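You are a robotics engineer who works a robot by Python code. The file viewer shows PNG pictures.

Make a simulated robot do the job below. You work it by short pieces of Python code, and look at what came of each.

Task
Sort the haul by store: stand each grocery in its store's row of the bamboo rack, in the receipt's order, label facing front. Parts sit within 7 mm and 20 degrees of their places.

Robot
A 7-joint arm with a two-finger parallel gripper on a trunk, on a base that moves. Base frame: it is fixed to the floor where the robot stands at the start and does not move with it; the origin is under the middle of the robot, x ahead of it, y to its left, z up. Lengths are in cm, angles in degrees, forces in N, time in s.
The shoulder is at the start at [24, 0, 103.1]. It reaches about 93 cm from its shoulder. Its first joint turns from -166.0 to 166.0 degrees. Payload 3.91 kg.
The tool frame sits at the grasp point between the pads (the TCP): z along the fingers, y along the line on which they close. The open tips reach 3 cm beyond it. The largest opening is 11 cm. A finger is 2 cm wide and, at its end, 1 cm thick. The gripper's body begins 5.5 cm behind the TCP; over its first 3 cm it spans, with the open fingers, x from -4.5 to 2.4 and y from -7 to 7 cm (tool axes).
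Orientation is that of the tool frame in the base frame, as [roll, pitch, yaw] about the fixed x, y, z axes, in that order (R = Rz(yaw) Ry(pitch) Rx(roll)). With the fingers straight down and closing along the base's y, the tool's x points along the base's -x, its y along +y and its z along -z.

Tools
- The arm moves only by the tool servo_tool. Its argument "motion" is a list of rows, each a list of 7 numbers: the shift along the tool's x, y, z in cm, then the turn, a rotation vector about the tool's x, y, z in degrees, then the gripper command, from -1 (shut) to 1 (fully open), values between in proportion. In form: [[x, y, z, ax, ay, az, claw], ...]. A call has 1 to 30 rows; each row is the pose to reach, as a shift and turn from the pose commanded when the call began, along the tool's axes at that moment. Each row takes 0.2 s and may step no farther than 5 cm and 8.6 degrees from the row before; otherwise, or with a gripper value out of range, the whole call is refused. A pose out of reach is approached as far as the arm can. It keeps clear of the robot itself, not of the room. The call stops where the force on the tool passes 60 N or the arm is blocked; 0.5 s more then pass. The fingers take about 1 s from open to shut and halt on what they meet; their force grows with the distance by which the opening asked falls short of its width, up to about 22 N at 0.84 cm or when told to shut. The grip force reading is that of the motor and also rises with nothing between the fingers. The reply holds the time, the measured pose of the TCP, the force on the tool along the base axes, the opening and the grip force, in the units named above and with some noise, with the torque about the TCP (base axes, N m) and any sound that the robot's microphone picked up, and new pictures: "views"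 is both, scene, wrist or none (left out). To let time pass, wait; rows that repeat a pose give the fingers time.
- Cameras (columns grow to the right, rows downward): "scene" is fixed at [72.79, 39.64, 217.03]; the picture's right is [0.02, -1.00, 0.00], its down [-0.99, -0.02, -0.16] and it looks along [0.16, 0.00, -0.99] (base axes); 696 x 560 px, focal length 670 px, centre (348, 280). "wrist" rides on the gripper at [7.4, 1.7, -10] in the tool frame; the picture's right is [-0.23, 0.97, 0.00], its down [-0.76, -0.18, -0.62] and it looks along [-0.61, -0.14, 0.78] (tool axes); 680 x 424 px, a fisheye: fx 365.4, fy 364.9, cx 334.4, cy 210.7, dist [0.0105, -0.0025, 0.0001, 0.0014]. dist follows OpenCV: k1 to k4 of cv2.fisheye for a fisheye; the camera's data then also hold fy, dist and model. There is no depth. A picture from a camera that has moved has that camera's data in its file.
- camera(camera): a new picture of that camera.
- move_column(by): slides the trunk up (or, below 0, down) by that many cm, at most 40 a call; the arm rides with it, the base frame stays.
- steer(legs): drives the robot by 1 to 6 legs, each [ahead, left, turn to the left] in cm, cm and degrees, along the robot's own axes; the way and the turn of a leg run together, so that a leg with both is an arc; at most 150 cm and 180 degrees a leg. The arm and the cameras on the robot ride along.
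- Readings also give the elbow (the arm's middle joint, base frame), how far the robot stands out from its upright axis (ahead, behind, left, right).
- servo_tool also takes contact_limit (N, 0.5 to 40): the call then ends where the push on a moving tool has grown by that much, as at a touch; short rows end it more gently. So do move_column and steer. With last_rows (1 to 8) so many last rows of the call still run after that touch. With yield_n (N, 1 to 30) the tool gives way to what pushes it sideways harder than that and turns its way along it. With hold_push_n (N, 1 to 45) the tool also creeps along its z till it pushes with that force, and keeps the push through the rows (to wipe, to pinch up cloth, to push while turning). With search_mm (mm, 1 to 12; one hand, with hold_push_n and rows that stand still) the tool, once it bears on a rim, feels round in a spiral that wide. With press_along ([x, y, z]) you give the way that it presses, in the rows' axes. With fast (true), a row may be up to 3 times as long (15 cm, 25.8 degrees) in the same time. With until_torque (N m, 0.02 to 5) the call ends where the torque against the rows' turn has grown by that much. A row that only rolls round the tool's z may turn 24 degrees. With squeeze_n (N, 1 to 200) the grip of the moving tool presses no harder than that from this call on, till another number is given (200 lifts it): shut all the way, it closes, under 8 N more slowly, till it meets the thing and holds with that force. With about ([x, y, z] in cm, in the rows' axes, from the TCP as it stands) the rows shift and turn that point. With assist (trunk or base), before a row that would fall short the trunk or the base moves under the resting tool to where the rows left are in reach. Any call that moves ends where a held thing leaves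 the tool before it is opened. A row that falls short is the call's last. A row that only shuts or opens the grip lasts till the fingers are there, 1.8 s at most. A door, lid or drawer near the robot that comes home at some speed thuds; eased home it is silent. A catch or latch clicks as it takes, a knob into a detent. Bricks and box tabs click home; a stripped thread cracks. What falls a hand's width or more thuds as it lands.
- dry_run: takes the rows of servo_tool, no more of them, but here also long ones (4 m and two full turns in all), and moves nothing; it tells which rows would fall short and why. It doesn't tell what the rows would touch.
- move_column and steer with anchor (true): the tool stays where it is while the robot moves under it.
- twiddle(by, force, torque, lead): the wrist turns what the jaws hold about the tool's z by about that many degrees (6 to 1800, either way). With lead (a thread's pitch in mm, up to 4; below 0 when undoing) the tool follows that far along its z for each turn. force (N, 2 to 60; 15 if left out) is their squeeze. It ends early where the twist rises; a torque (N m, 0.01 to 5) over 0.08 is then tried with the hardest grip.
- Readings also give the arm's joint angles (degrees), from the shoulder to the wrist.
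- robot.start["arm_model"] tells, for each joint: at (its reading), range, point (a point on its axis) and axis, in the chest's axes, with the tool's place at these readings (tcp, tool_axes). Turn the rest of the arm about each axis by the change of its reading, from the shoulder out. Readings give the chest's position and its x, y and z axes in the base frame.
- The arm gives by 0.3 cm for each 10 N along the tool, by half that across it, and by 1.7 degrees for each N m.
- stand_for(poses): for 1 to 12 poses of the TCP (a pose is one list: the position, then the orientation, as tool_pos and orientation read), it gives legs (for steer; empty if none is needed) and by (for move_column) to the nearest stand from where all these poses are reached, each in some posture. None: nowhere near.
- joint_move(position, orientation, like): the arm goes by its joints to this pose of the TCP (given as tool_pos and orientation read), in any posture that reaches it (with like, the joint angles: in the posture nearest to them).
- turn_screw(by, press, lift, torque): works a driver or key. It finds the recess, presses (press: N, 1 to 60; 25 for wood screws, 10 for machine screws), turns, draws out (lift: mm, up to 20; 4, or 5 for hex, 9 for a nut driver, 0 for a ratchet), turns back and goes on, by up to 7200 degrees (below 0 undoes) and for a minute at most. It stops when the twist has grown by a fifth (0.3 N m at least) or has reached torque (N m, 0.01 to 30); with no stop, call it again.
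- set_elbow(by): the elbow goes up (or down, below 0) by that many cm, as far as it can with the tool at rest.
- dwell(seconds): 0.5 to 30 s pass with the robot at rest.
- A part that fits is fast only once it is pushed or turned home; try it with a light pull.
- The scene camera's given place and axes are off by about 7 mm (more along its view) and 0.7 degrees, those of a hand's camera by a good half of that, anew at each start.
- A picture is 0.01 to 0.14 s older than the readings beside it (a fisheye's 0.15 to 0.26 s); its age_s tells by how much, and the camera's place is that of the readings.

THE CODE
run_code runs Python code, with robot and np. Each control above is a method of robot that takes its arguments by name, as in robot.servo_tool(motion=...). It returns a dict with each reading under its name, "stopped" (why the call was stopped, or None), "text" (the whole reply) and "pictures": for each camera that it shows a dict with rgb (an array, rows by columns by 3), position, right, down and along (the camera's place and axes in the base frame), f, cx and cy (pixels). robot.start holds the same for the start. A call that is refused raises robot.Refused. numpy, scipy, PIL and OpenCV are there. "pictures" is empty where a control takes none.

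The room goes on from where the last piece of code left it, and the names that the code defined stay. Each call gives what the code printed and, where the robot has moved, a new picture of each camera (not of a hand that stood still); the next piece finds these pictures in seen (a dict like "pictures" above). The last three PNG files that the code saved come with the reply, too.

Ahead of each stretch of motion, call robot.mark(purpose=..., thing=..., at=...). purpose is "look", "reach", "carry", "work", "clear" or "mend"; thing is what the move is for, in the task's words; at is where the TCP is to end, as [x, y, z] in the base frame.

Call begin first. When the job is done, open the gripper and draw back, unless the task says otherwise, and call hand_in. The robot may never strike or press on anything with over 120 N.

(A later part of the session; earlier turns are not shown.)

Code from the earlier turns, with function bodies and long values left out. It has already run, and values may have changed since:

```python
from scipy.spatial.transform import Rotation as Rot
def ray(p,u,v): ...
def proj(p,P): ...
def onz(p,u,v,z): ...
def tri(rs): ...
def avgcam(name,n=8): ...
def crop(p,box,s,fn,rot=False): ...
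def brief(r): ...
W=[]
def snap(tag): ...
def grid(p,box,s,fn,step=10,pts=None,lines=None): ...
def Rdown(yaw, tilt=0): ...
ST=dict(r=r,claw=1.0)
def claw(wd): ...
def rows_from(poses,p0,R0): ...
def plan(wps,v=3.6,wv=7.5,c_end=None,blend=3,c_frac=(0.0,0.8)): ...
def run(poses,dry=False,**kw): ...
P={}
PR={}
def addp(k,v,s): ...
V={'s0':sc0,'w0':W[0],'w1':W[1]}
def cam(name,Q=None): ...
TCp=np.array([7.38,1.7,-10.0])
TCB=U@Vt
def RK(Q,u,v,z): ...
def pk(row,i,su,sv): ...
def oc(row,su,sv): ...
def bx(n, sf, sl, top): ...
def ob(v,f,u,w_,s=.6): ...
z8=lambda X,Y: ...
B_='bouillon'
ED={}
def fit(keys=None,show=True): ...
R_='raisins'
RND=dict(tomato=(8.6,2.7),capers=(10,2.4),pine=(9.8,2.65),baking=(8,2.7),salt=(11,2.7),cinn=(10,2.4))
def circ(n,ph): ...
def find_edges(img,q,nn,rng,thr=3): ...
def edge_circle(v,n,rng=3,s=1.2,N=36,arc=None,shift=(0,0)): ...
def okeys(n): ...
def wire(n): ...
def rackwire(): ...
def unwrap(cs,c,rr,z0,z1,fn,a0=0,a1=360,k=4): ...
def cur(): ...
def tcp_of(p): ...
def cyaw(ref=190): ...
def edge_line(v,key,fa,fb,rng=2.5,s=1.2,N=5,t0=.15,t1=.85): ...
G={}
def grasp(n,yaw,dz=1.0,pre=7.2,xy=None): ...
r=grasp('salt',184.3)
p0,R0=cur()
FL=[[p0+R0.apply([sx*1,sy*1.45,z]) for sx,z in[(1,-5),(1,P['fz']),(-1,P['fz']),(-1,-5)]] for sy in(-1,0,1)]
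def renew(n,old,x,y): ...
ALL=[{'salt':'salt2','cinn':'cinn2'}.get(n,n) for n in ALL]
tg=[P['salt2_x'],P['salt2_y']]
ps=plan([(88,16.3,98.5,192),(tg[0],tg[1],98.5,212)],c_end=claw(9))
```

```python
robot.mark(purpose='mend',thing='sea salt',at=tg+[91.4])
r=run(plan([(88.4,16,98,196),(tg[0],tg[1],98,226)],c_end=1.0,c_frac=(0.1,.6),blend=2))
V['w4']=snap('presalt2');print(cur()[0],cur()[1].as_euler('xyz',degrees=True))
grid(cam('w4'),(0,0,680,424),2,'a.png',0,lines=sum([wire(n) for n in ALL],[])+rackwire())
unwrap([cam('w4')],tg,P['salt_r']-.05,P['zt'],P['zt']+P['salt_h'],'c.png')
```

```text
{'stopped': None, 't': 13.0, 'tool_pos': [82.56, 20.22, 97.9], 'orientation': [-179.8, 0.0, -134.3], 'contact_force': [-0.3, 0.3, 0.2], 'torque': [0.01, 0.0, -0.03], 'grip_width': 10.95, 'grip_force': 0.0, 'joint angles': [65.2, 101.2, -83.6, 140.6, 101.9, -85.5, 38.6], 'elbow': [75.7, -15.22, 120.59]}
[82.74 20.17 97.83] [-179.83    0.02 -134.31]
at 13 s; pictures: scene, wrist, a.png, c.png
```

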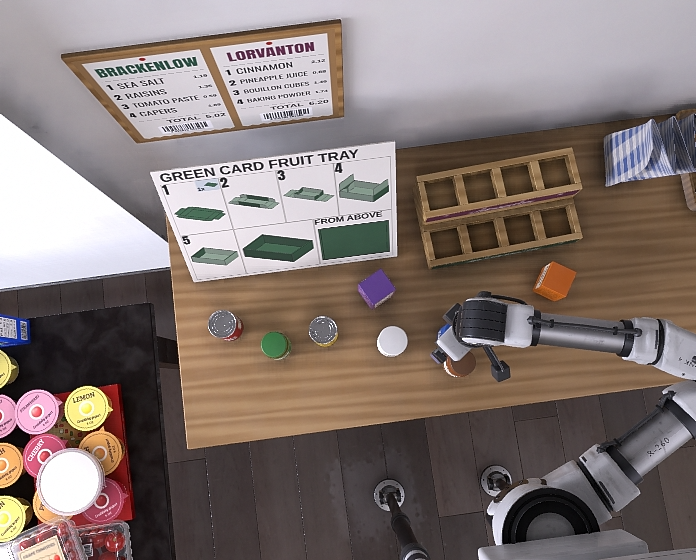

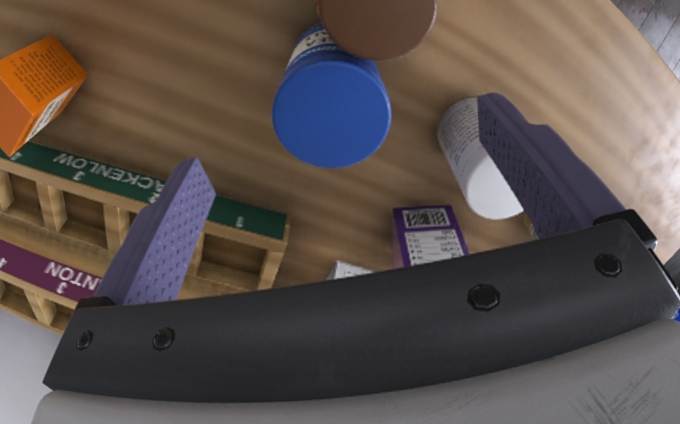

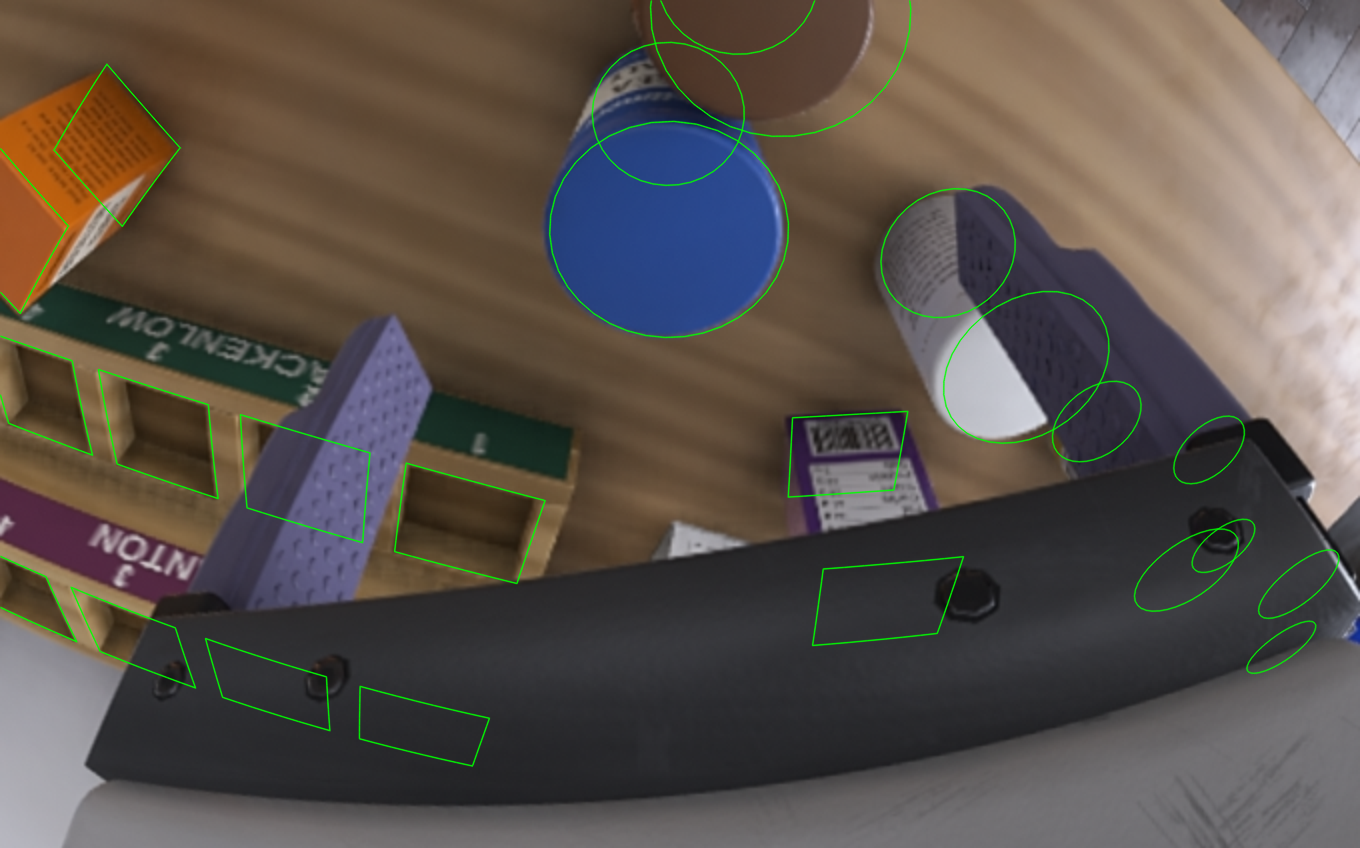

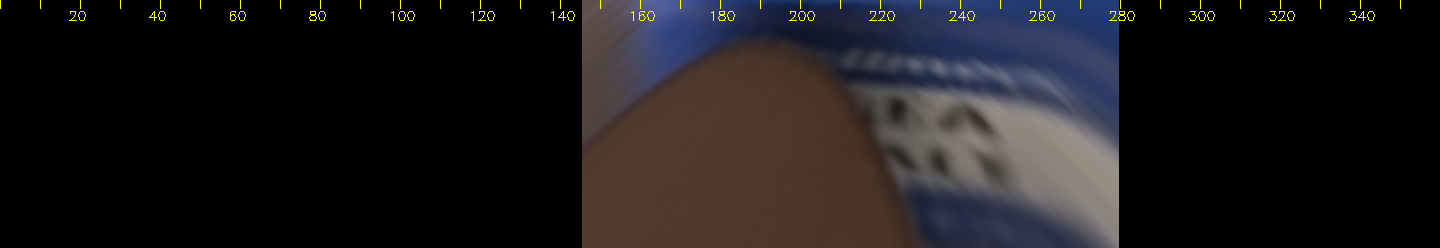

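```python
edge_circle('w4','salt2',4,arc=[(-55,145)])
for i in(1,3,4): edge_line('w4',f'f{i}',pk(0,i,-1,-1),pk(0,i,1,-1),t0=.35,t1=.75)
for i in(3,4): edge_line('w4',f'l{i}',pk(0,i,1,-1),pk(0,i,1,1))
edge_line('w4','r1',pk(0,1,-1,-1),pk(0,1,-1,1))
for k,(a,b) in enumerate([((-1,1,0),(-1,-1,0))]): edge_line('w4',f'ra{k}',bx(R_,*a),bx(R_,*b),2)
for k,(a,b) in enumerate([((-1,1,0),(-1,1,1)),((-1,-1,0),(-1,-1,1))][:1]): edge_line('w4',f'rb{k}',bx(R_,*a),bx(R_,*b),2,t0=.05,t1=.5)
for k,(a,b) in enumerate([((-1,1,0),(1,1,0))]): edge_line('w4',f'bo{k}',bx(B_,*a),bx(B_,*b),2)
del ED[('s1','cinn2')]
R=fit(show=('w','r','z','f','salt'))
ST['cmd']=None
def base():
    p,R=cur()
    if ST.get('cmd') is None: return p,R
    pc,Rc=ST['cmd'];return .5*p+.5*pc,Rc*Rot.from_rotvec(.5*(Rc.inv()*R).as_rotvec())
def run(poses,dry=False,**kw):
    p0,R0=base()
    if dry:
        ix=np.unique(np.linspace(0,len(poses)-1,min(30,len(poses))).round().astype(int))
        t=robot.dry_run(motion=rows_from([poses[i] for i in ix],p0,R0))['text'];print(len(poses),'rows:',t);return t
    for i in range(0,len(poses),30):
        ch=poses[i:i+30]
        r=robot.servo_tool(motion=rows_from(ch,p0,R0),**kw);ST['r']=r;ST['claw']=ch[-1][2]
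        p0,R0=np.array(ch[-1][0]),ch[-1][1];ST['cmd']=(p0,R0)
        if r['stopped']: ST['cmd']=None;break
    report(r);return r
def report(r):
    brief(r);p,R=cur();print('  tcp',p,R.as_euler('xyz',degrees=True),'err',None if ST['cmd'] is None else p-ST['cmd'][0])
    for l in r['text'].split('\n'):
        if not l.startswith(('t:','tool_pos','orient','contact_f','torque','grip_','joint angles','elbow','trunk','robot x','stands','chest')): print('  ',l)
def grip(c,n=1,**kw):
    r=robot.servo_tool(motion=[[0,0,0,0,0,0,c]]*n,**kw);ST['r']=r;ST['claw']=c;report(r);return r
tg=[P['salt2_x'],P['salt2_y']]
r=run(plan([(tg[0],tg[1],91.4,226.3)],v=2.5,c_end=claw(8),c_frac=(0,1)))
V['w5']=snap('atsalt2')
grid(cam('w5'),(0,0,680,424),2,'a.png',0,lines=wire('salt2'))
```

```text
rms 0.57 wtx=-0.10(0.02) wrx=-0.23(0.07) wty=0.35(0.14) wry=0.11(0.06) wtz=0.75(0.18) wrz=0.59(0.05) rx=103.78(0.06) ry=10.05(0.04) ra=12.21(0.10) zf=86.14(0.23) zb=92.13(0.23) zt=82.55(0.23) fw=1.00(0.02) fz=2.93(0.22) fy=5.73(0.02) raisins_x=91.34(0.05) raisins_y=35.23(0.06) raisins_a=36.11(0.45) raisins_d=4.92(0.06) raisins_w=5.29(0.05) raisins_h=8.60(0.06) salt_x=88.30(0.04) salt_y=15.95(0.02) salt_r=2.61(0.01) salt_h=10.34(0.07) salt2_x=82.61(0.04) salt2_y=19.88(0.03) salt2_r=2.59(0.02) salt2_h=10.31(0.05)
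{'stopped': None, 't': 14.3, 'tool_pos': [82.33, 19.87, 91.38], 'orientation': [180.0, -0.4, -133.9], 'contact_force': [0.2, 0.3, -0.5], 'torque': [0.0, -0.02, 0.03], 'grip_width': 8.0, 'grip_force': 0.1, 'joint angles': [64.2, 97.1, -95.6, 141.7, 90.3, -81.2, 39.8], 'elbow': [76.38, -15.5, 117.23]}
  tcp [82.16 19.84 91.53] [ 179.95   -0.38 -133.89] err [-0.45 -0.04  0.13]
   joints allow a turn about the tool's z of: [130.0, -210.0]
at 14 s; pictures: scene, wrist, a.png
```

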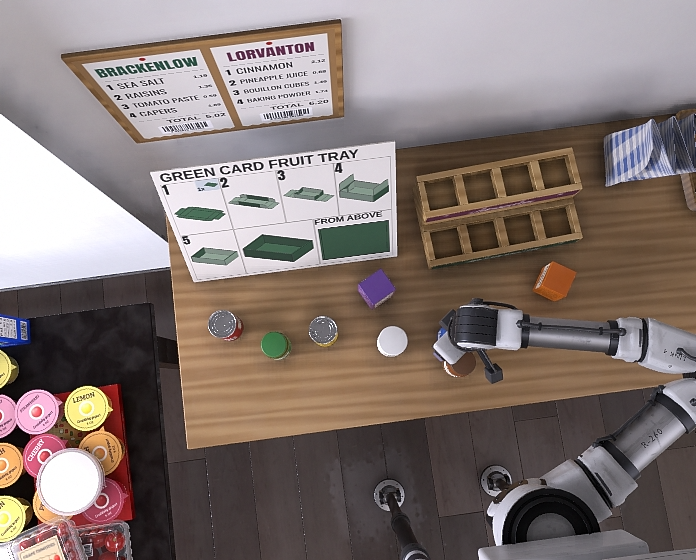

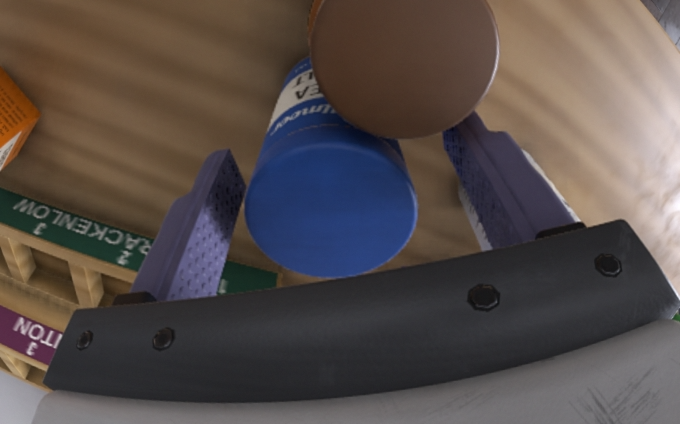

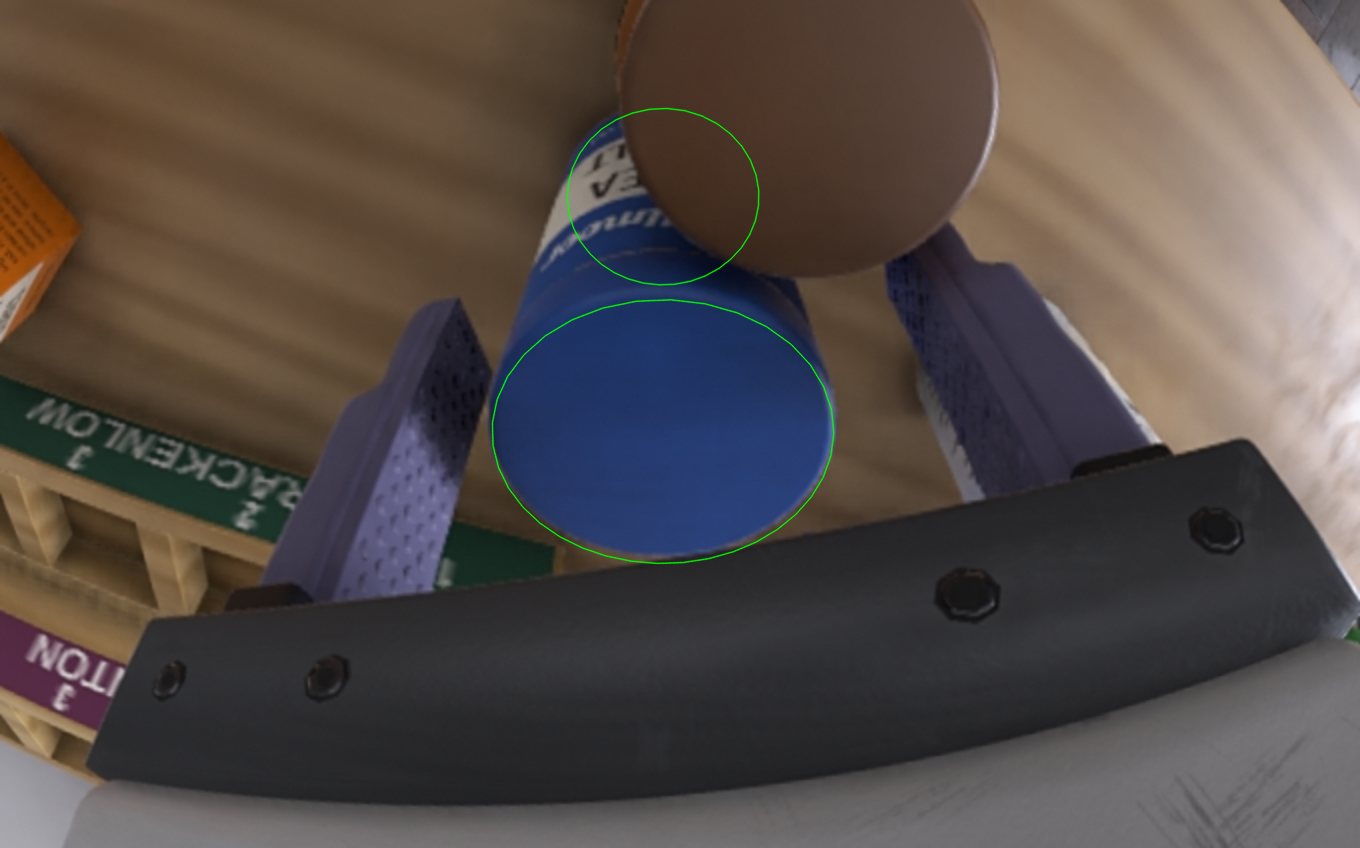

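```python
print(tcp_of(seen['wrist'])[0], tcp_of(V['w5'])[0], ST['r']['tool_pos'])
def cur():
    p=robot.camera(camera='wrist')['pictures']['wrist'];p1,R1=tcp_of(p);r=ST['r']
    p2,R2=np.array(r['tool_pos'],float),Rot.from_euler('xyz',r['orientation'],degrees=True)
    return (p1+p2)/2,R1*Rot.from_rotvec(.5*(R1.inv()*R2).as_rotvec())
ST['cmd']=None
q=np.array([tg[0]-.05,tg[1],91.4])
r=run([(q,Rdown(226.3),claw(6.6)),(q,Rdown(226.3),-1.0)],squeeze_n=7)
V['w6']=snap('gripsalt2');G['salt2']=cur()
grid(cam('w6'),(0,0,680,424),2,'a.png',0,lines=wire('salt2'))
```

```text
[82.16 19.84 91.53] [82.16 19.84 91.53] [82.33, 19.87, 91.38]
{'stopped': None, 't': 16.9, 'tool_pos': [82.62, 19.89, 91.27], 'orientation': [180.0, 0.4, -133.2], 'contact_force': [0.1, 0.1, 0.6], 'torque': [0.0, 0.04, 0.02], 'grip_width': 5.26, 'grip_force': 6.8, 'joint angles': [64.6, 96.8, -95.5, 141.5, 89.8, -80.9, 38.7], 'elbow': [76.4, -15.27, 117.31]}
  tcp [82.59 19.9  91.31] [ 179.96    0.36 -133.31] err [ 0.04  0.01 -0.09]
   joints allow a turn about the tool's z of: [130.0, -210.0]
at 17 s; pictures: scene, wrist, a.png
```

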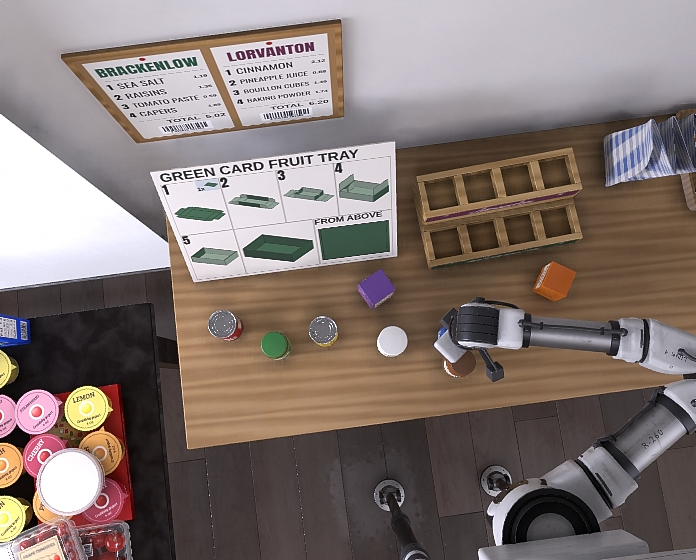

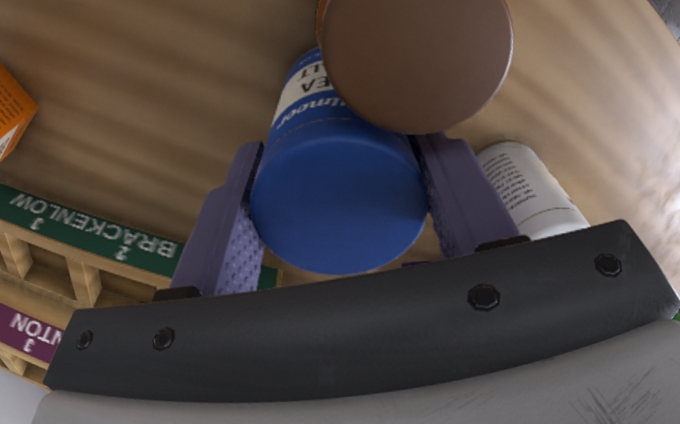

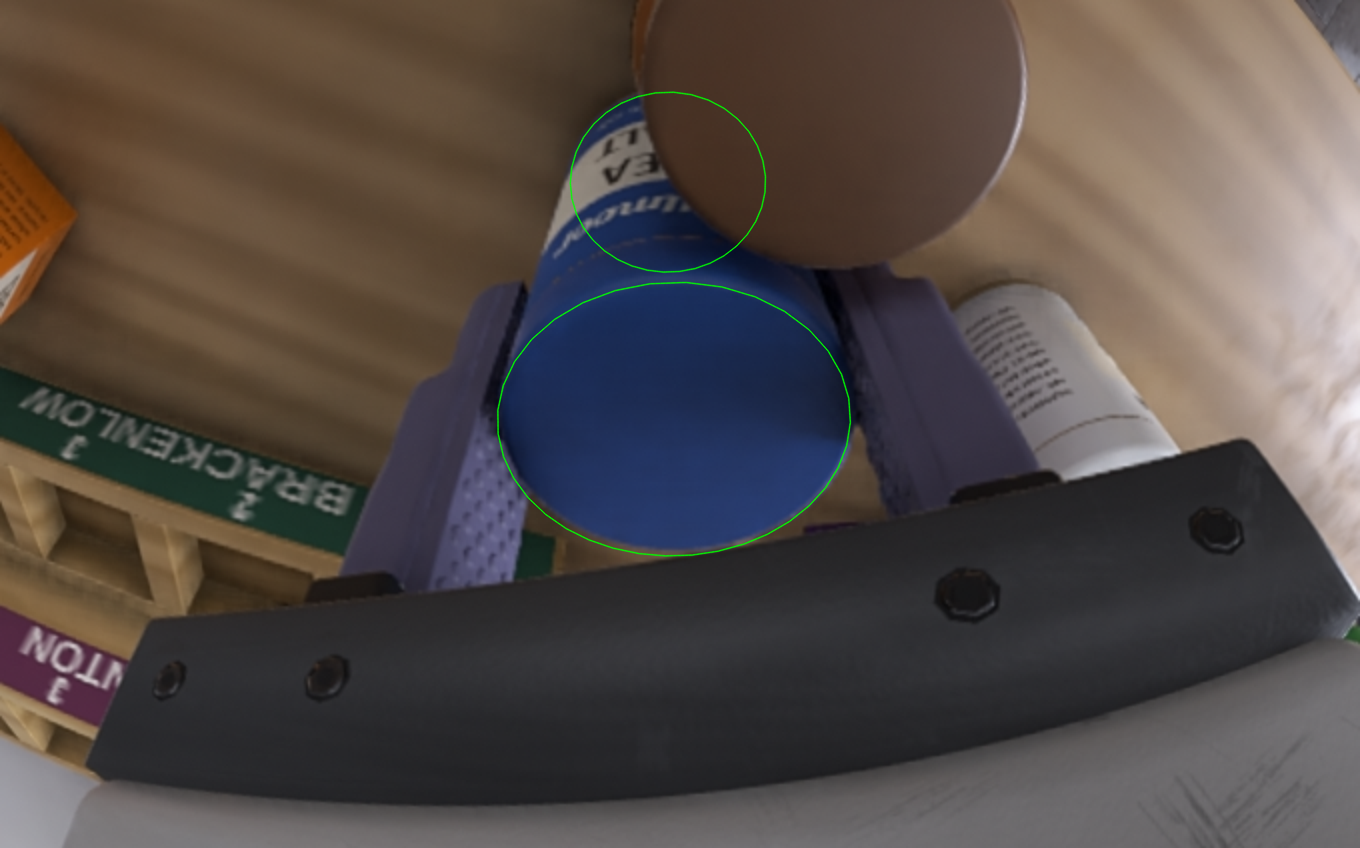

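```python
def pocket(row,i): return RK(P,(2.5-i)*P['pitch'],row*P['D'],(P['zb'] if row else P['zf']))
FY=180+P['ra']
H=G['salt2'][0][2]-P['zt'];pc=pocket(0,1);print(H,pc)
robot.mark(purpose='carry',thing='sea salt',at=[pc[0],pc[1],pc[2]-2+H])
r=run(plan([(tg[0]+1.2,tg[1]+.2,pc[2]+H+2,224),(pc[0],pc[1],pc[2]+H+2.8,FY+1),(pc[0],pc[1],pc[2]+H+.8,FY)],v=3),squeeze_n=12)
V['w7']=snap('oversalt')
def heldwire(n,H,off=(0,0)):
    p0,R0=cur();ph=np.linspace(0,2*np.pi,37)
    if n in RND: o=np.stack([np.cos(ph),np.sin(ph)],1)*P[n+'_r']
    else: o=np.array([(1,1),(1,-1),(-1,-1),(-1,1),(1,1)])*np.array([P[n+'_d'],P[n+'_w']])/2
    return [p0+R0.apply(np.c_[o+np.array(off),np.full(len(o),z)]) for z in(H,H-P[n+'_h'])]
grid(cam('w7'),(120,0,560,300),3,'a.png',0,lines=heldwire('salt2',H)+rackwire())
crop(V['w7'],(220,0,440,200),6,'b.png')
```

```text
8.761955628856711 [101.37  21.17  86.14]
{'stopped': None, 't': 19.4, 'tool_pos': [101.35, 21.18, 95.73], 'orientation': [179.6, -0.1, -167.5], 'contact_force': [-0.2, 0.8, -2.6], 'torque': [-0.01, 0.0, 0.04], 'grip_width': 5.25, 'grip_force': 10.8, 'joint angles': [51.1, 99.3, -92.9, 105.5, 98.5, -84.7, 50.0], 'elbow': [81.83, -9.06, 118.82]}
  tcp [101.39  21.18  95.75] [ 179.67   -0.13 -167.56] err [0.02 0.01 0.05]
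   joints allow a turn about the tool's z of: [130.0, -220.0]
at 19 s; pictures: scene, wrist, a.png, b.png
```

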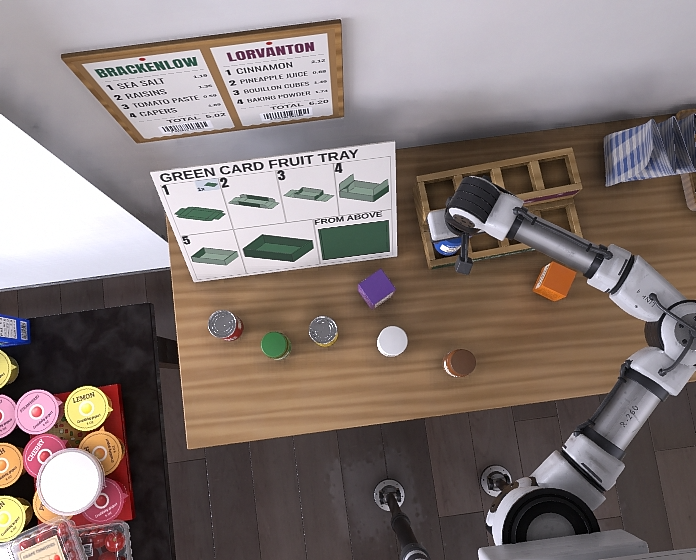

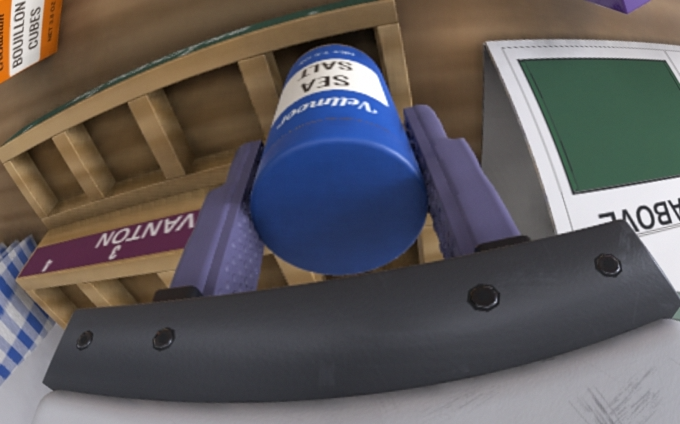

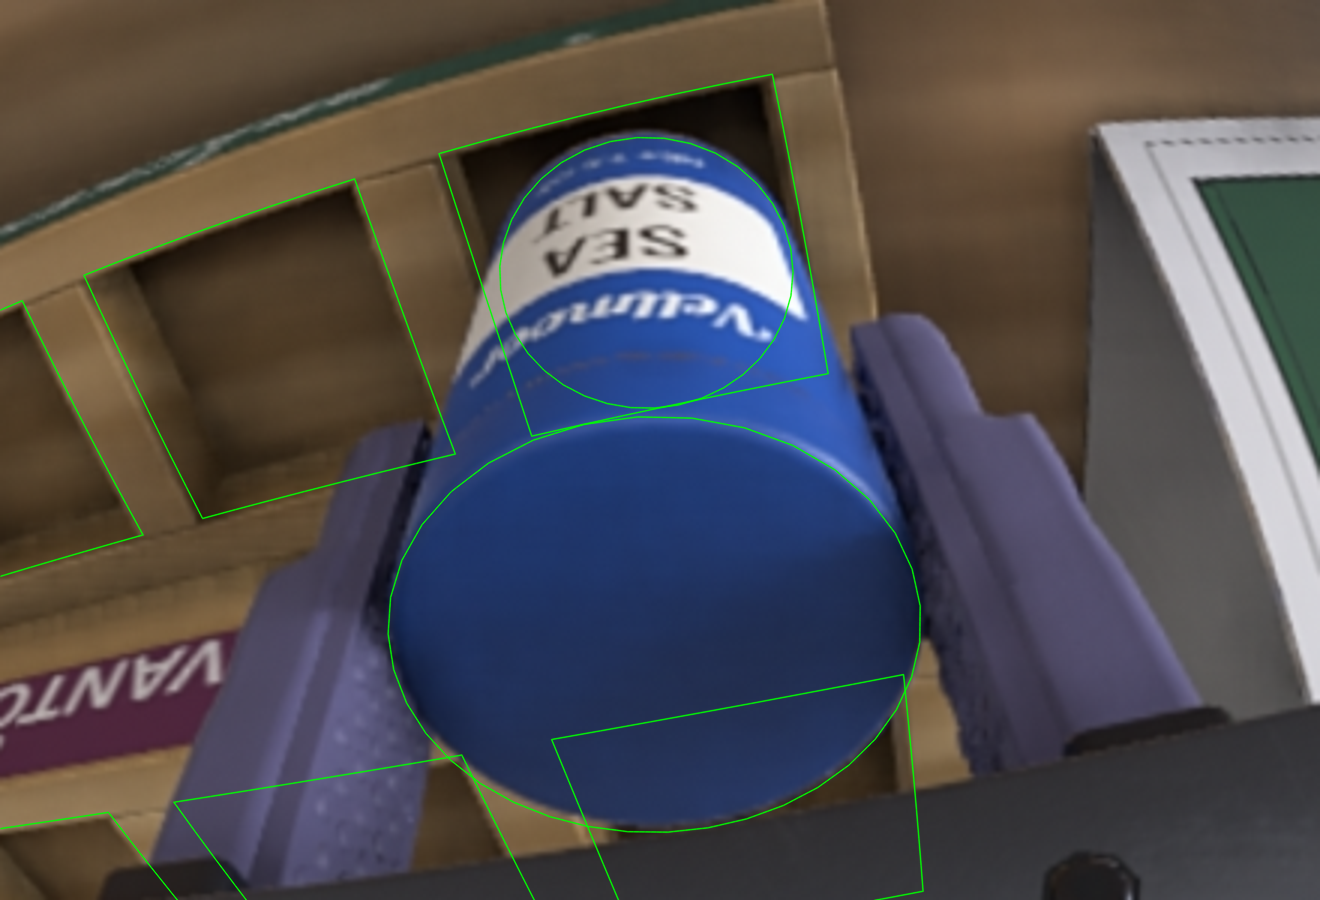

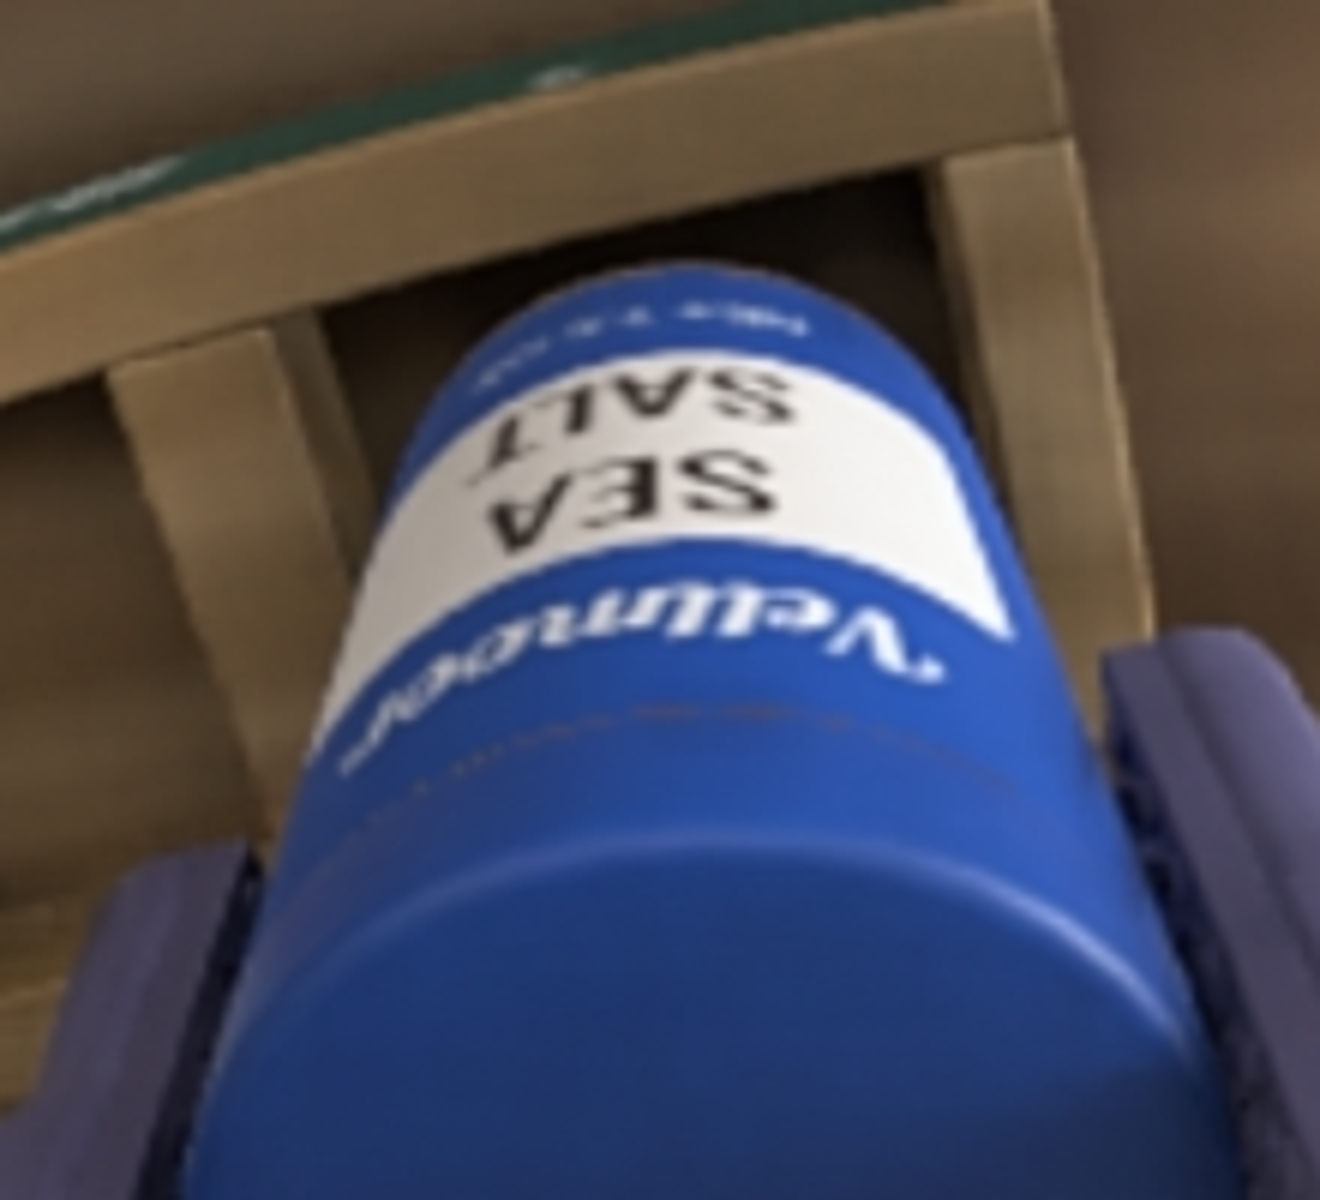

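```python
def lower(row,i,H,du=0,dv=0,yaw=None,extra=.15,lim=4):
    yaw=FY if yaw is None else yaw
    q=RK(P,(2.5-i)*P['pitch']+du,row*P['D']+dv,(P['zb'] if row else P['zf'])-2+H-extra)
    p0,_=cur();n=int(np.ceil((p0[2]-q[2])/.5))
    ps=[(np.r_[q[:2],z],Rdown(yaw),-1.0) for z in np.linspace(p0[2],q[2],n+1)[1:]]
    r=run(ps,contact_limit=lim);print('  above floor by',round(cur()[0][2]-q[2]-extra,2));return r
r=lower(0,1,H,dv=.1)
```

```text
{'stopped': "stopped in row 6: the force on the tool changed by as much as was asked; the commanded pose now lies on the row's line, as far along as the tool got", 't': 21.4, 'tool_pos': [101.51, 21.07, 92.97], 'orientation': [-179.8, 0.0, -167.9], 'contact_force': [0.0, -0.8, -3.0], 'torque': [-0.02, -0.01, 0.0], 'grip_width': 5.25, 'grip_force': 10.4, 'joint angles': [50.7, 97.6, -95.6, 105.5, 95.7, -82.6, 50.8], 'elbow': [82.31, -8.93, 117.68]}
  tcp [101.53  21.13  92.97] [-179.82    0.05 -167.92] err None
   joints allow a turn about the tool's z of: [130.0, -220.0]
   stopped in row 6: the force on the tool changed by as much as was asked; the commanded pose now lies on the row's line, as far along as the tool got
  above floor by 0.07
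at 21 s; pictures: scene, wrist
```

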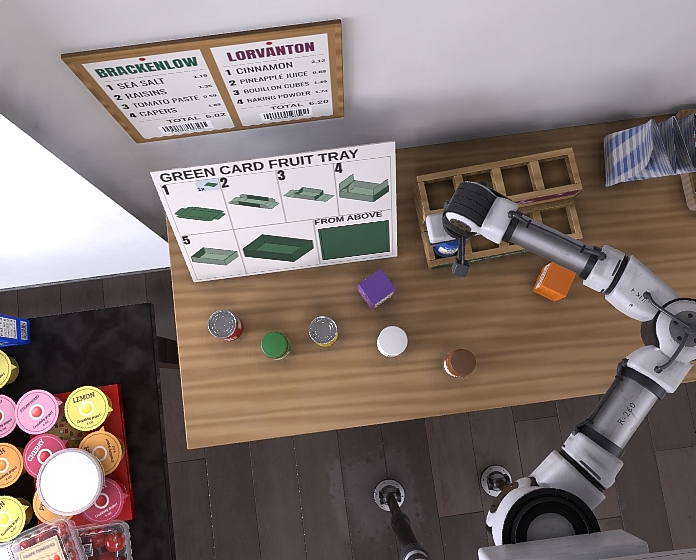

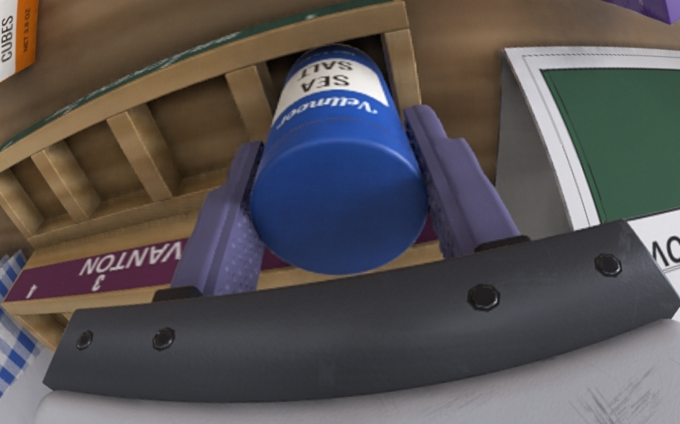

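```python
def release(wd):
    p0,R0=base();return [(p0,R0,claw(wd))]
def leave(wd,wps,c_end=None,c_frac=(.45,.9),**kw):
    rel=release(wd);c=ST['claw'];ST['claw']=claw(wd)
    ps=plan(wps,c_end=c_end,c_frac=c_frac,**kw);ST['claw']=c
    return rel+ps
p0,_=cur();tg=[P['raisins_x'],P['raisins_y']];ya=180+P['raisins_a']
robot.mark(purpose='clear',thing='sea salt',at=[p0[0],p0[1],100])
r=grip(claw(7.5))
robot.mark(purpose='reach',thing='raisins',at=tg+[89.8])
r=run(plan([(p0[0],p0[1],100.5,FY),(tg[0],tg[1],99,ya-1),(tg[0],tg[1],95.5,ya)],c_end=claw(8),c_frac=(.4,.41),blend=2.5))
def snap(tag):
    p=avgcam('wrist',4);p['tag']=tag;p0,R0=cur()
    p['position']=p0+R0.apply(TCp);p['right'],p['down'],p['along']=(R0.as_matrix()@TCB).T
    W.append(p);return p
V['w8']=snap('prerais');ALL.remove('salt2')
grid(cam('w8'),(0,0,680,424),2,'a.png',0,lines=sum([wire(n) for n in ALL],[])+rackwire())
```

```text
{'stopped': None, 't': 22.1, 'tool_pos': [101.47, 21.13, 92.83], 'orientation': [-179.8, 0.0, -167.9], 'contact_force': [1.5, 0.4, 0.2], 'torque': [0.01, -0.03, 0.0], 'grip_width': 7.48, 'grip_force': 0.0, 'joint angles': [50.8, 97.6, -95.6, 105.7, 95.7, -82.5, 50.9], 'elbow': [82.29, -9.03, 117.71]}
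  tcp [101.45  21.21  92.87] [-179.89    0.05 -167.92] err None
   mean force: [0.09, 0.04, -0.59]
   joints allow a turn about the tool's z of: [130.0, -220.0]
{'stopped': None, 't': 24.6, 'tool_pos': [91.38, 35.16, 95.5], 'orientation': [179.8, -0.1, -143.6], 'contact_force': [-0.2, 0.1, 0.0], 'torque': [-0.03, 0.01, -0.02], 'grip_width': 7.95, 'grip_force': 0.0, 'joint angles': [35.4, 99.3, -91.8, 114.7, 97.9, -84.5, 51.2], 'elbow': [86.21, -0.13, 119.16]}
  tcp [91.45 35.17 95.54] [ 179.84   -0.1  -143.58] err [ 0.11 -0.06  0.04]
   joints allow a turn about the tool's z of: [120.0, -220.0]
at 25 s; pictures: scene, wrist, a.png
```

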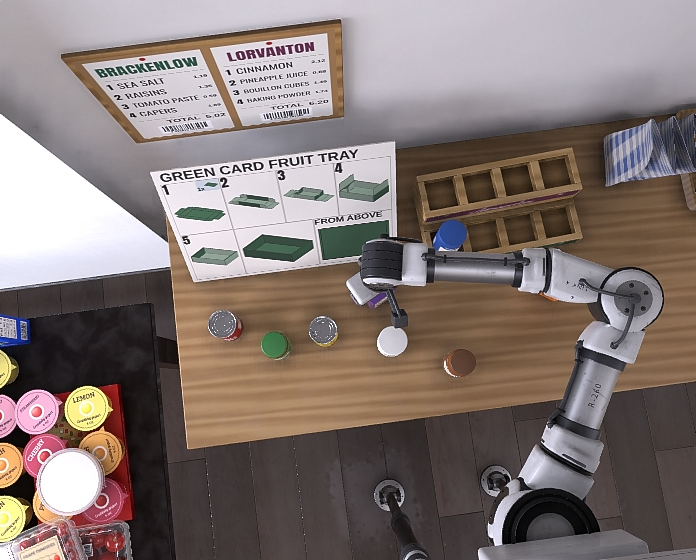

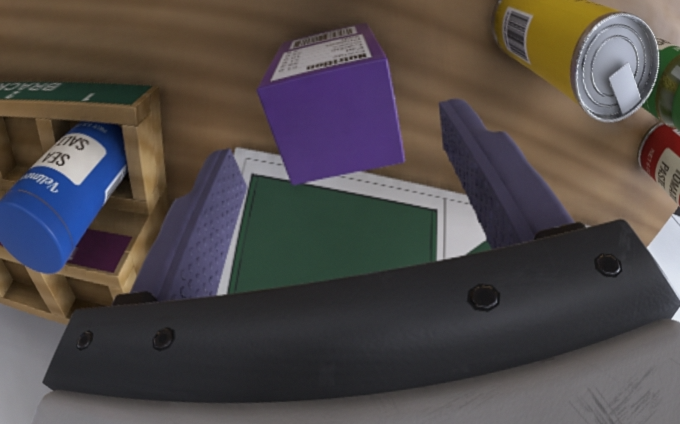

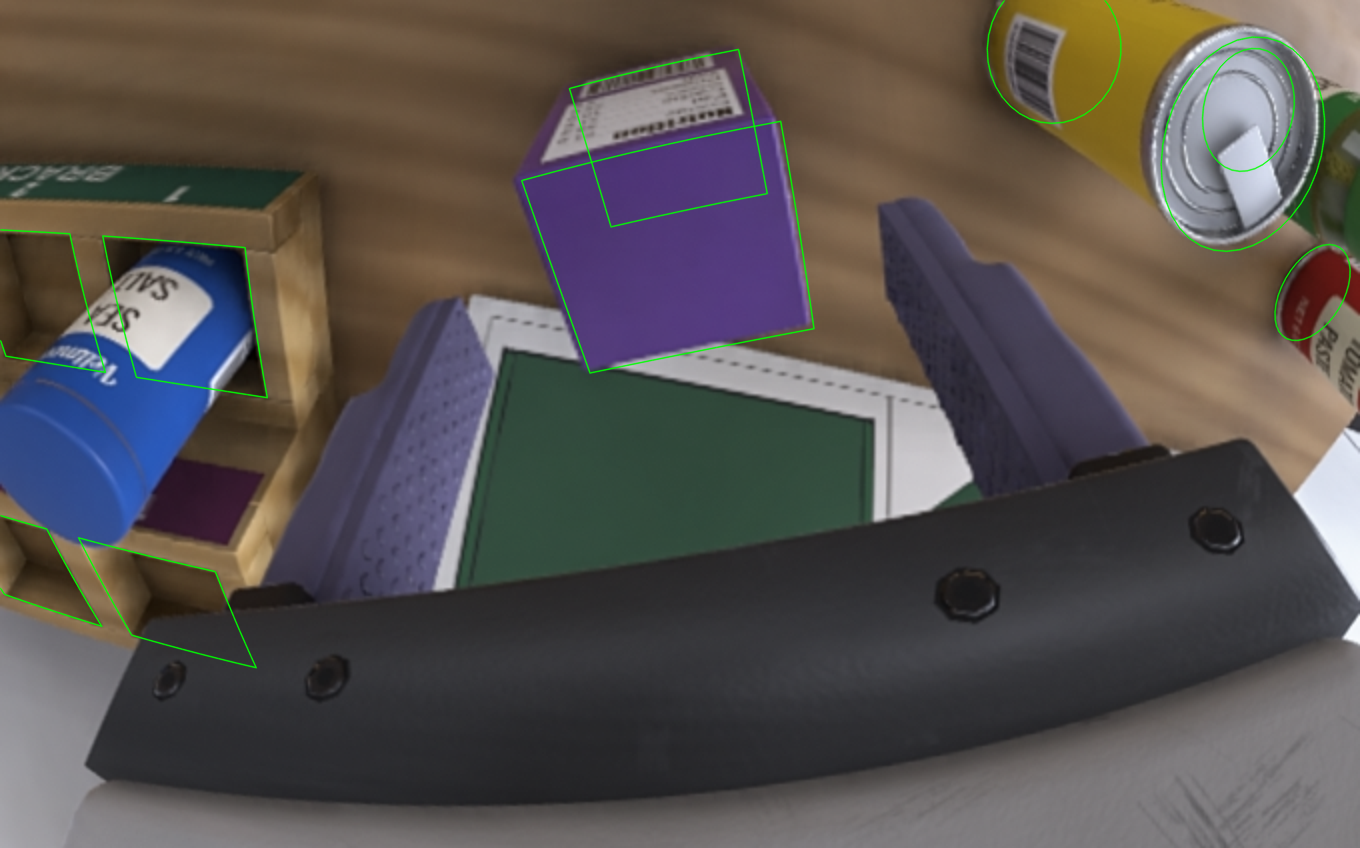

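```python
c=cam('tool')
for q in [(385,160),(396,210),(407,258),(372,150),(367,128)]:
    o,d=ray(c,*q);print(q,o+d*(0.7-o[0])/d[0])
def addview(v):
    for a in 'xyz': addp(v+'#t'+a,0,.06);addp(v+'#r'+a,0,.08)
_cam0=cam
def cam(name,Q=None):
    Q=Q or P;q=_cam0(name,Q)
    if isinstance(name,str) and name+'#tx' in Q:
        q['position']=q['position']+np.array([Q[name+'#t'+a] for a in 'xyz']);M=Rot.from_rotvec([Q[name+'#r'+a] for a in 'xyz'],degrees=True).as_matrix()
        for k in('right','down','along'):q[k]=M@q[k]
    return q
for v in('w0','w1','w2','w3','w4','w7','w8'):addview(v)
for i in(1,2,3): edge_line('w7',f'f{i}',pk(0,i,-1,-1),pk(0,i,1,-1),t0=.35,t1=.85)
for i in(2,3,4): edge_line('w7',f'l{i}',pk(0,i,1,-1),pk(0,i,1,1),t1=.7)
for k,(a,b) in enumerate([((1,-1,1),(1,1,1)),((1,1,1),(-1,1,1)),((1,-1,1),(-1,-1,1)),((-1,-1,1),(-1,-1,0)),((-1,1,1),(-1,1,0))]): edge_line('w8',f'ra{k}',bx(R_,*a),bx(R_,*b),4)
P['pine_h']=9.5
edge_circle('w8','pine',6,arc=[(-20,180)])
R=fit(show=('wt','wr','r','z','f','pine'))
def grasp(n,yaw,dz=.8,xy=None):
    xy=xy if xy is not None else (P[n+'_x'],P[n+'_y']);z=P['zt']+P[n+'_h']-dz
    r=run(plan([(xy[0],xy[1],z,yaw)],v=2.5))
    e=cur()[0]-np.array([xy[0],xy[1],z])
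    if r['stopped'] or np.abs(e).max()>.45 or abs(r['contact_force'][2])>3: print('NOT closing');return r
    r=grip(-1.0,squeeze_n=7);G[n]=cur();return r
ya=180+P['raisins_a']
r=grasp('raisins',ya)
V['w9']=snap('griprais')
grid(cam('w9'),(120,0,560,300),3,'a.png',0,lines=wire('raisins'))
```

```text
(385, 160) [0.7  1.68 0.03]
(396, 210) [ 0.7   1.67 -2.45]
(407, 258) [ 0.7   1.68 -4.14]
(372, 150) [0.7  1.34 0.79]
(367, 128) [0.7  1.32 2.46]
rms 0.59 wtx=-0.09(0.03) wrx=-0.16(0.13) wty=0.35(0.14) wry=0.01(0.09) wtz=0.71(0.18) wrz=0.60(0.10) rx=103.77(0.08) ry=9.99(0.05) ra=12.20(0.14) zf=86.14(0.23) zb=92.11(0.24) zt=82.55(0.24) fw=1.01(0.02) fz=2.96(0.21) fy=5.74(0.02) raisins_x=91.34(0.07) raisins_y=35.15(0.06) raisins_a=36.19(0.39) raisins_d=4.88(0.05) raisins_w=5.33(0.04) raisins_h=8.64(0.07) pine_x=82.69(0.07) pine_y=45.16(0.09) pine_r=2.55(0.03) pine_h=9.53(0.11)
{'stopped': None, 't': 25.8, 'tool_pos': [91.49, 35.17, 90.43], 'orientation': [179.8, -0.1, -143.6], 'contact_force': [-1.2, -0.3, 0.7], 'torque': [-0.02, -0.01, 0.0], 'grip_width': 7.95, 'grip_force': 0.0, 'joint angles': [34.8, 96.0, -97.4, 114.9, 92.5, -80.8, 52.0], 'elbow': [86.89, -0.34, 116.64]}
  tcp [91.5  35.17 90.47] [ 179.81   -0.1  -143.6 ] err [0.16 0.02 0.08]
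   joints allow a turn about the tool's z of: [120.0, -220.0]
{'stopped': None, 't': 28.2, 'tool_pos': [91.47, 34.95, 90.51], 'orientation': [179.9, -0.1, -143.8], 'contact_force': [-0.9, 0.0, -0.3], 'torque': [0.02, 0.03, 0.0], 'grip_width': 5.38, 'grip_force': 6.6, 'joint angles': [34.9, 96.0, -97.2, 115.0, 92.6, -80.9, 52.0], 'elbow': [86.89, -0.34, 116.64]}
  tcp [91.44 35.03 90.57] [ 179.93   -0.12 -143.79] err [ 0.1  -0.12  0.18]
   mean force: [-0.04, -0.06, -0.04]
   joints allow a turn about the tool's z of: [120.0, -220.0]
at 28 s; pictures: scene, wrist, a.png
```

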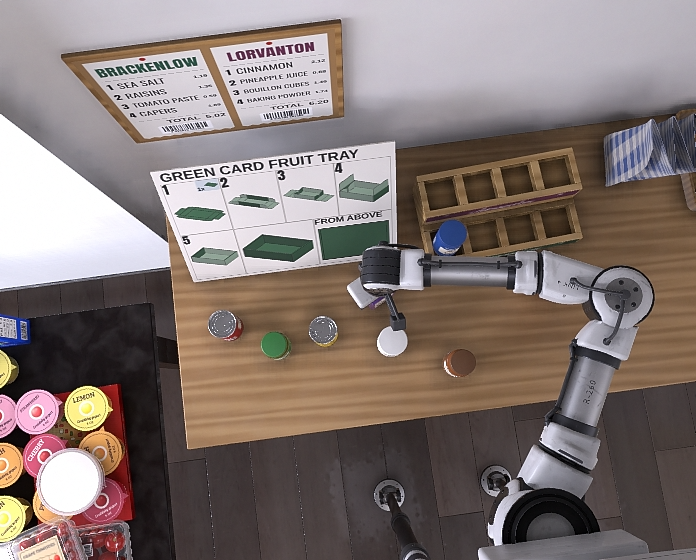

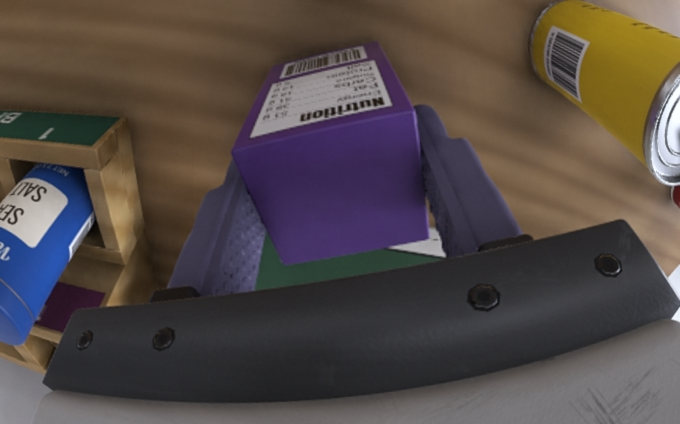

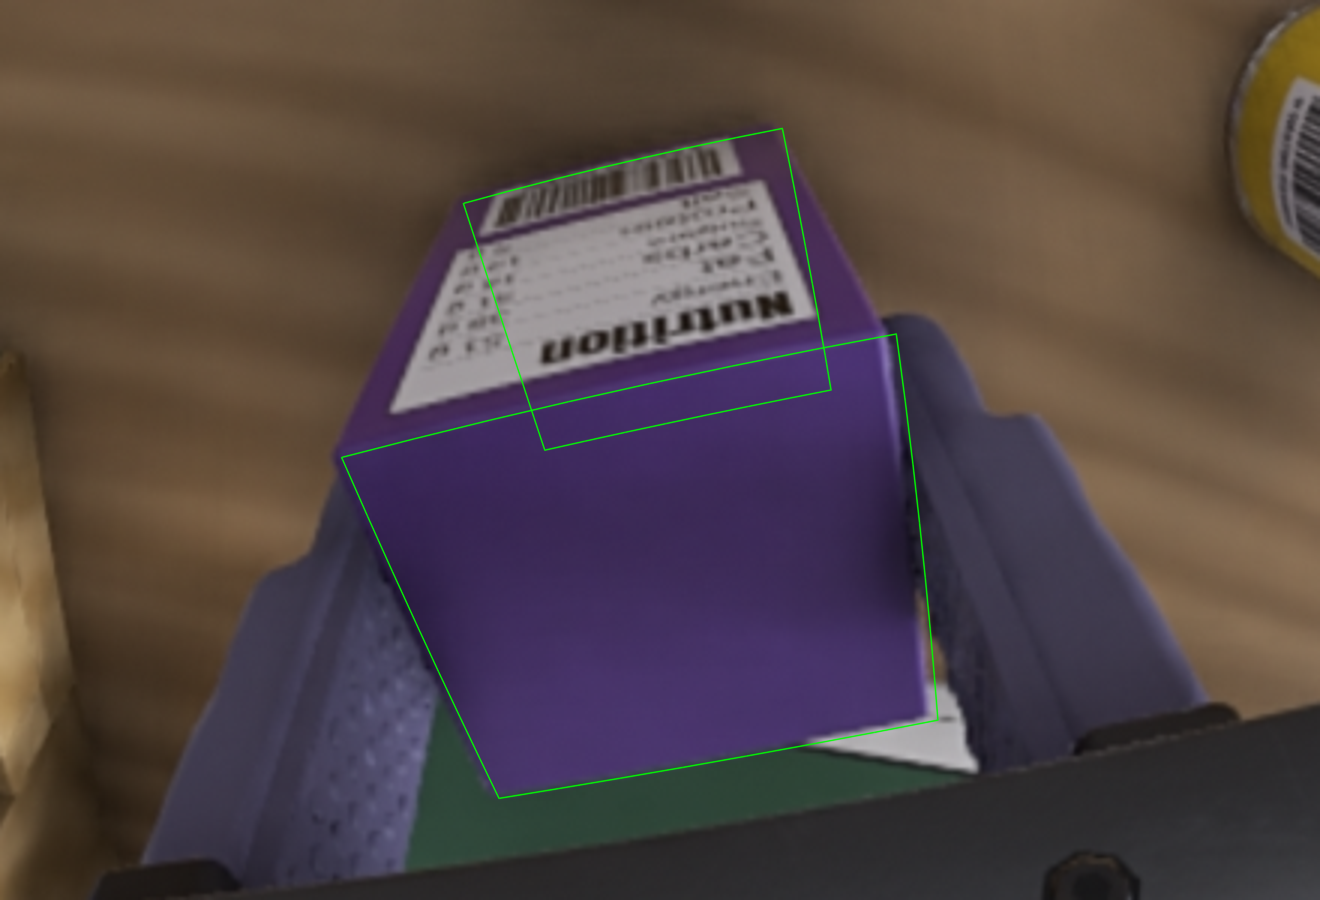

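```python
def uv(xy):
    a=np.radians(P['ra']);d=np.array(xy[:2])-np.array([P['rx'],P['ry']]);return np.array([-d[0]*np.sin(a)+d[1]*np.cos(a),d[0]*np.cos(a)+d[1]*np.sin(a)])
def placed_round(n,row,i,views):
    m=n+'P';pc=pocket(row,i);RND[m]=RND[n]
    addp(m+'_x',pc[0],1);addp(m+'_y',pc[1],1);addp(m+'_r',P[n+'_r'],.05);addp(m+'_h',P[n+'_h']+pc[2]-2-P['zt'],.03)
    for it in range(2):
        for v,arc in views: edge_circle(v,m,2 if v[0]=='s' else 5,arc=arc)
        fit(okeys(m),show=False)
    o=uv([P[m+'_x'],P[m+'_y']])-uv(pc);print(n,'offset (left,back)',o)
    for v,_ in views: del ED[(v,m)]
    for k in okeys(m): del P[k]
    return o
V['s2']=avgcam('scene',4);placed_round('salt',0,1,[('s2',[(-130,80)])])
H=G['raisins'][0][2]-P['zt'];pc=pocket(0,2);p0,_=cur();print(H,pc)
q=RK(P,.5*P['pitch']-.05,-.05,0)
ps=plan([(p0[0],p0[1]-.3,98.5,ya+12),(94,12.5,100,ya+115),(q[0],q[1],100,FY+180),(q[0],q[1],pc[2]+H+.9,FY+180)],v=3,wv=8.3)
t=run(ps,dry=True)
if 'every row' in t:
    robot.mark(purpose='carry',thing='raisins',at=[pc[0],pc[1],pc[2]-2+H])
    r=run(ps,squeeze_n=12)
    V['w10']=snap('overrais')
    grid(cam('w10'),(120,0,560,300),3,'a.png',0,lines=heldwire('raisins',H)+rackwire())
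    crop(V['w10'],(220,0,440,200),6,'b.png')
```

```text
salt offset (left,back) [-0.03  0.04]
8.015469824509722 [102.97  13.7   86.14]
23 rows: every row is in reach
{'stopped': None, 't': 33.3, 'tool_pos': [102.87, 13.58, 94.96], 'orientation': [179.8, 0.0, 12.0], 'contact_force': [-0.1, 0.5, -1.1], 'torque': [-0.01, -0.02, 0.03], 'grip_width': 5.38, 'grip_force': 11.7, 'joint angles': [59.1, 88.6, -85.4, 104.3, 89.6, -94.9, -138.1], 'elbow': [79.04, -13.18, 112.59]}
  tcp [102.8   13.6   94.98] [179.8   -0.03  12.01] err [-0.13 -0.04 -0.08]
   joints allow a turn about the tool's z of: [310.0, -30.0]
at 33 s; pictures: scene, wrist, a.png, b.png
```

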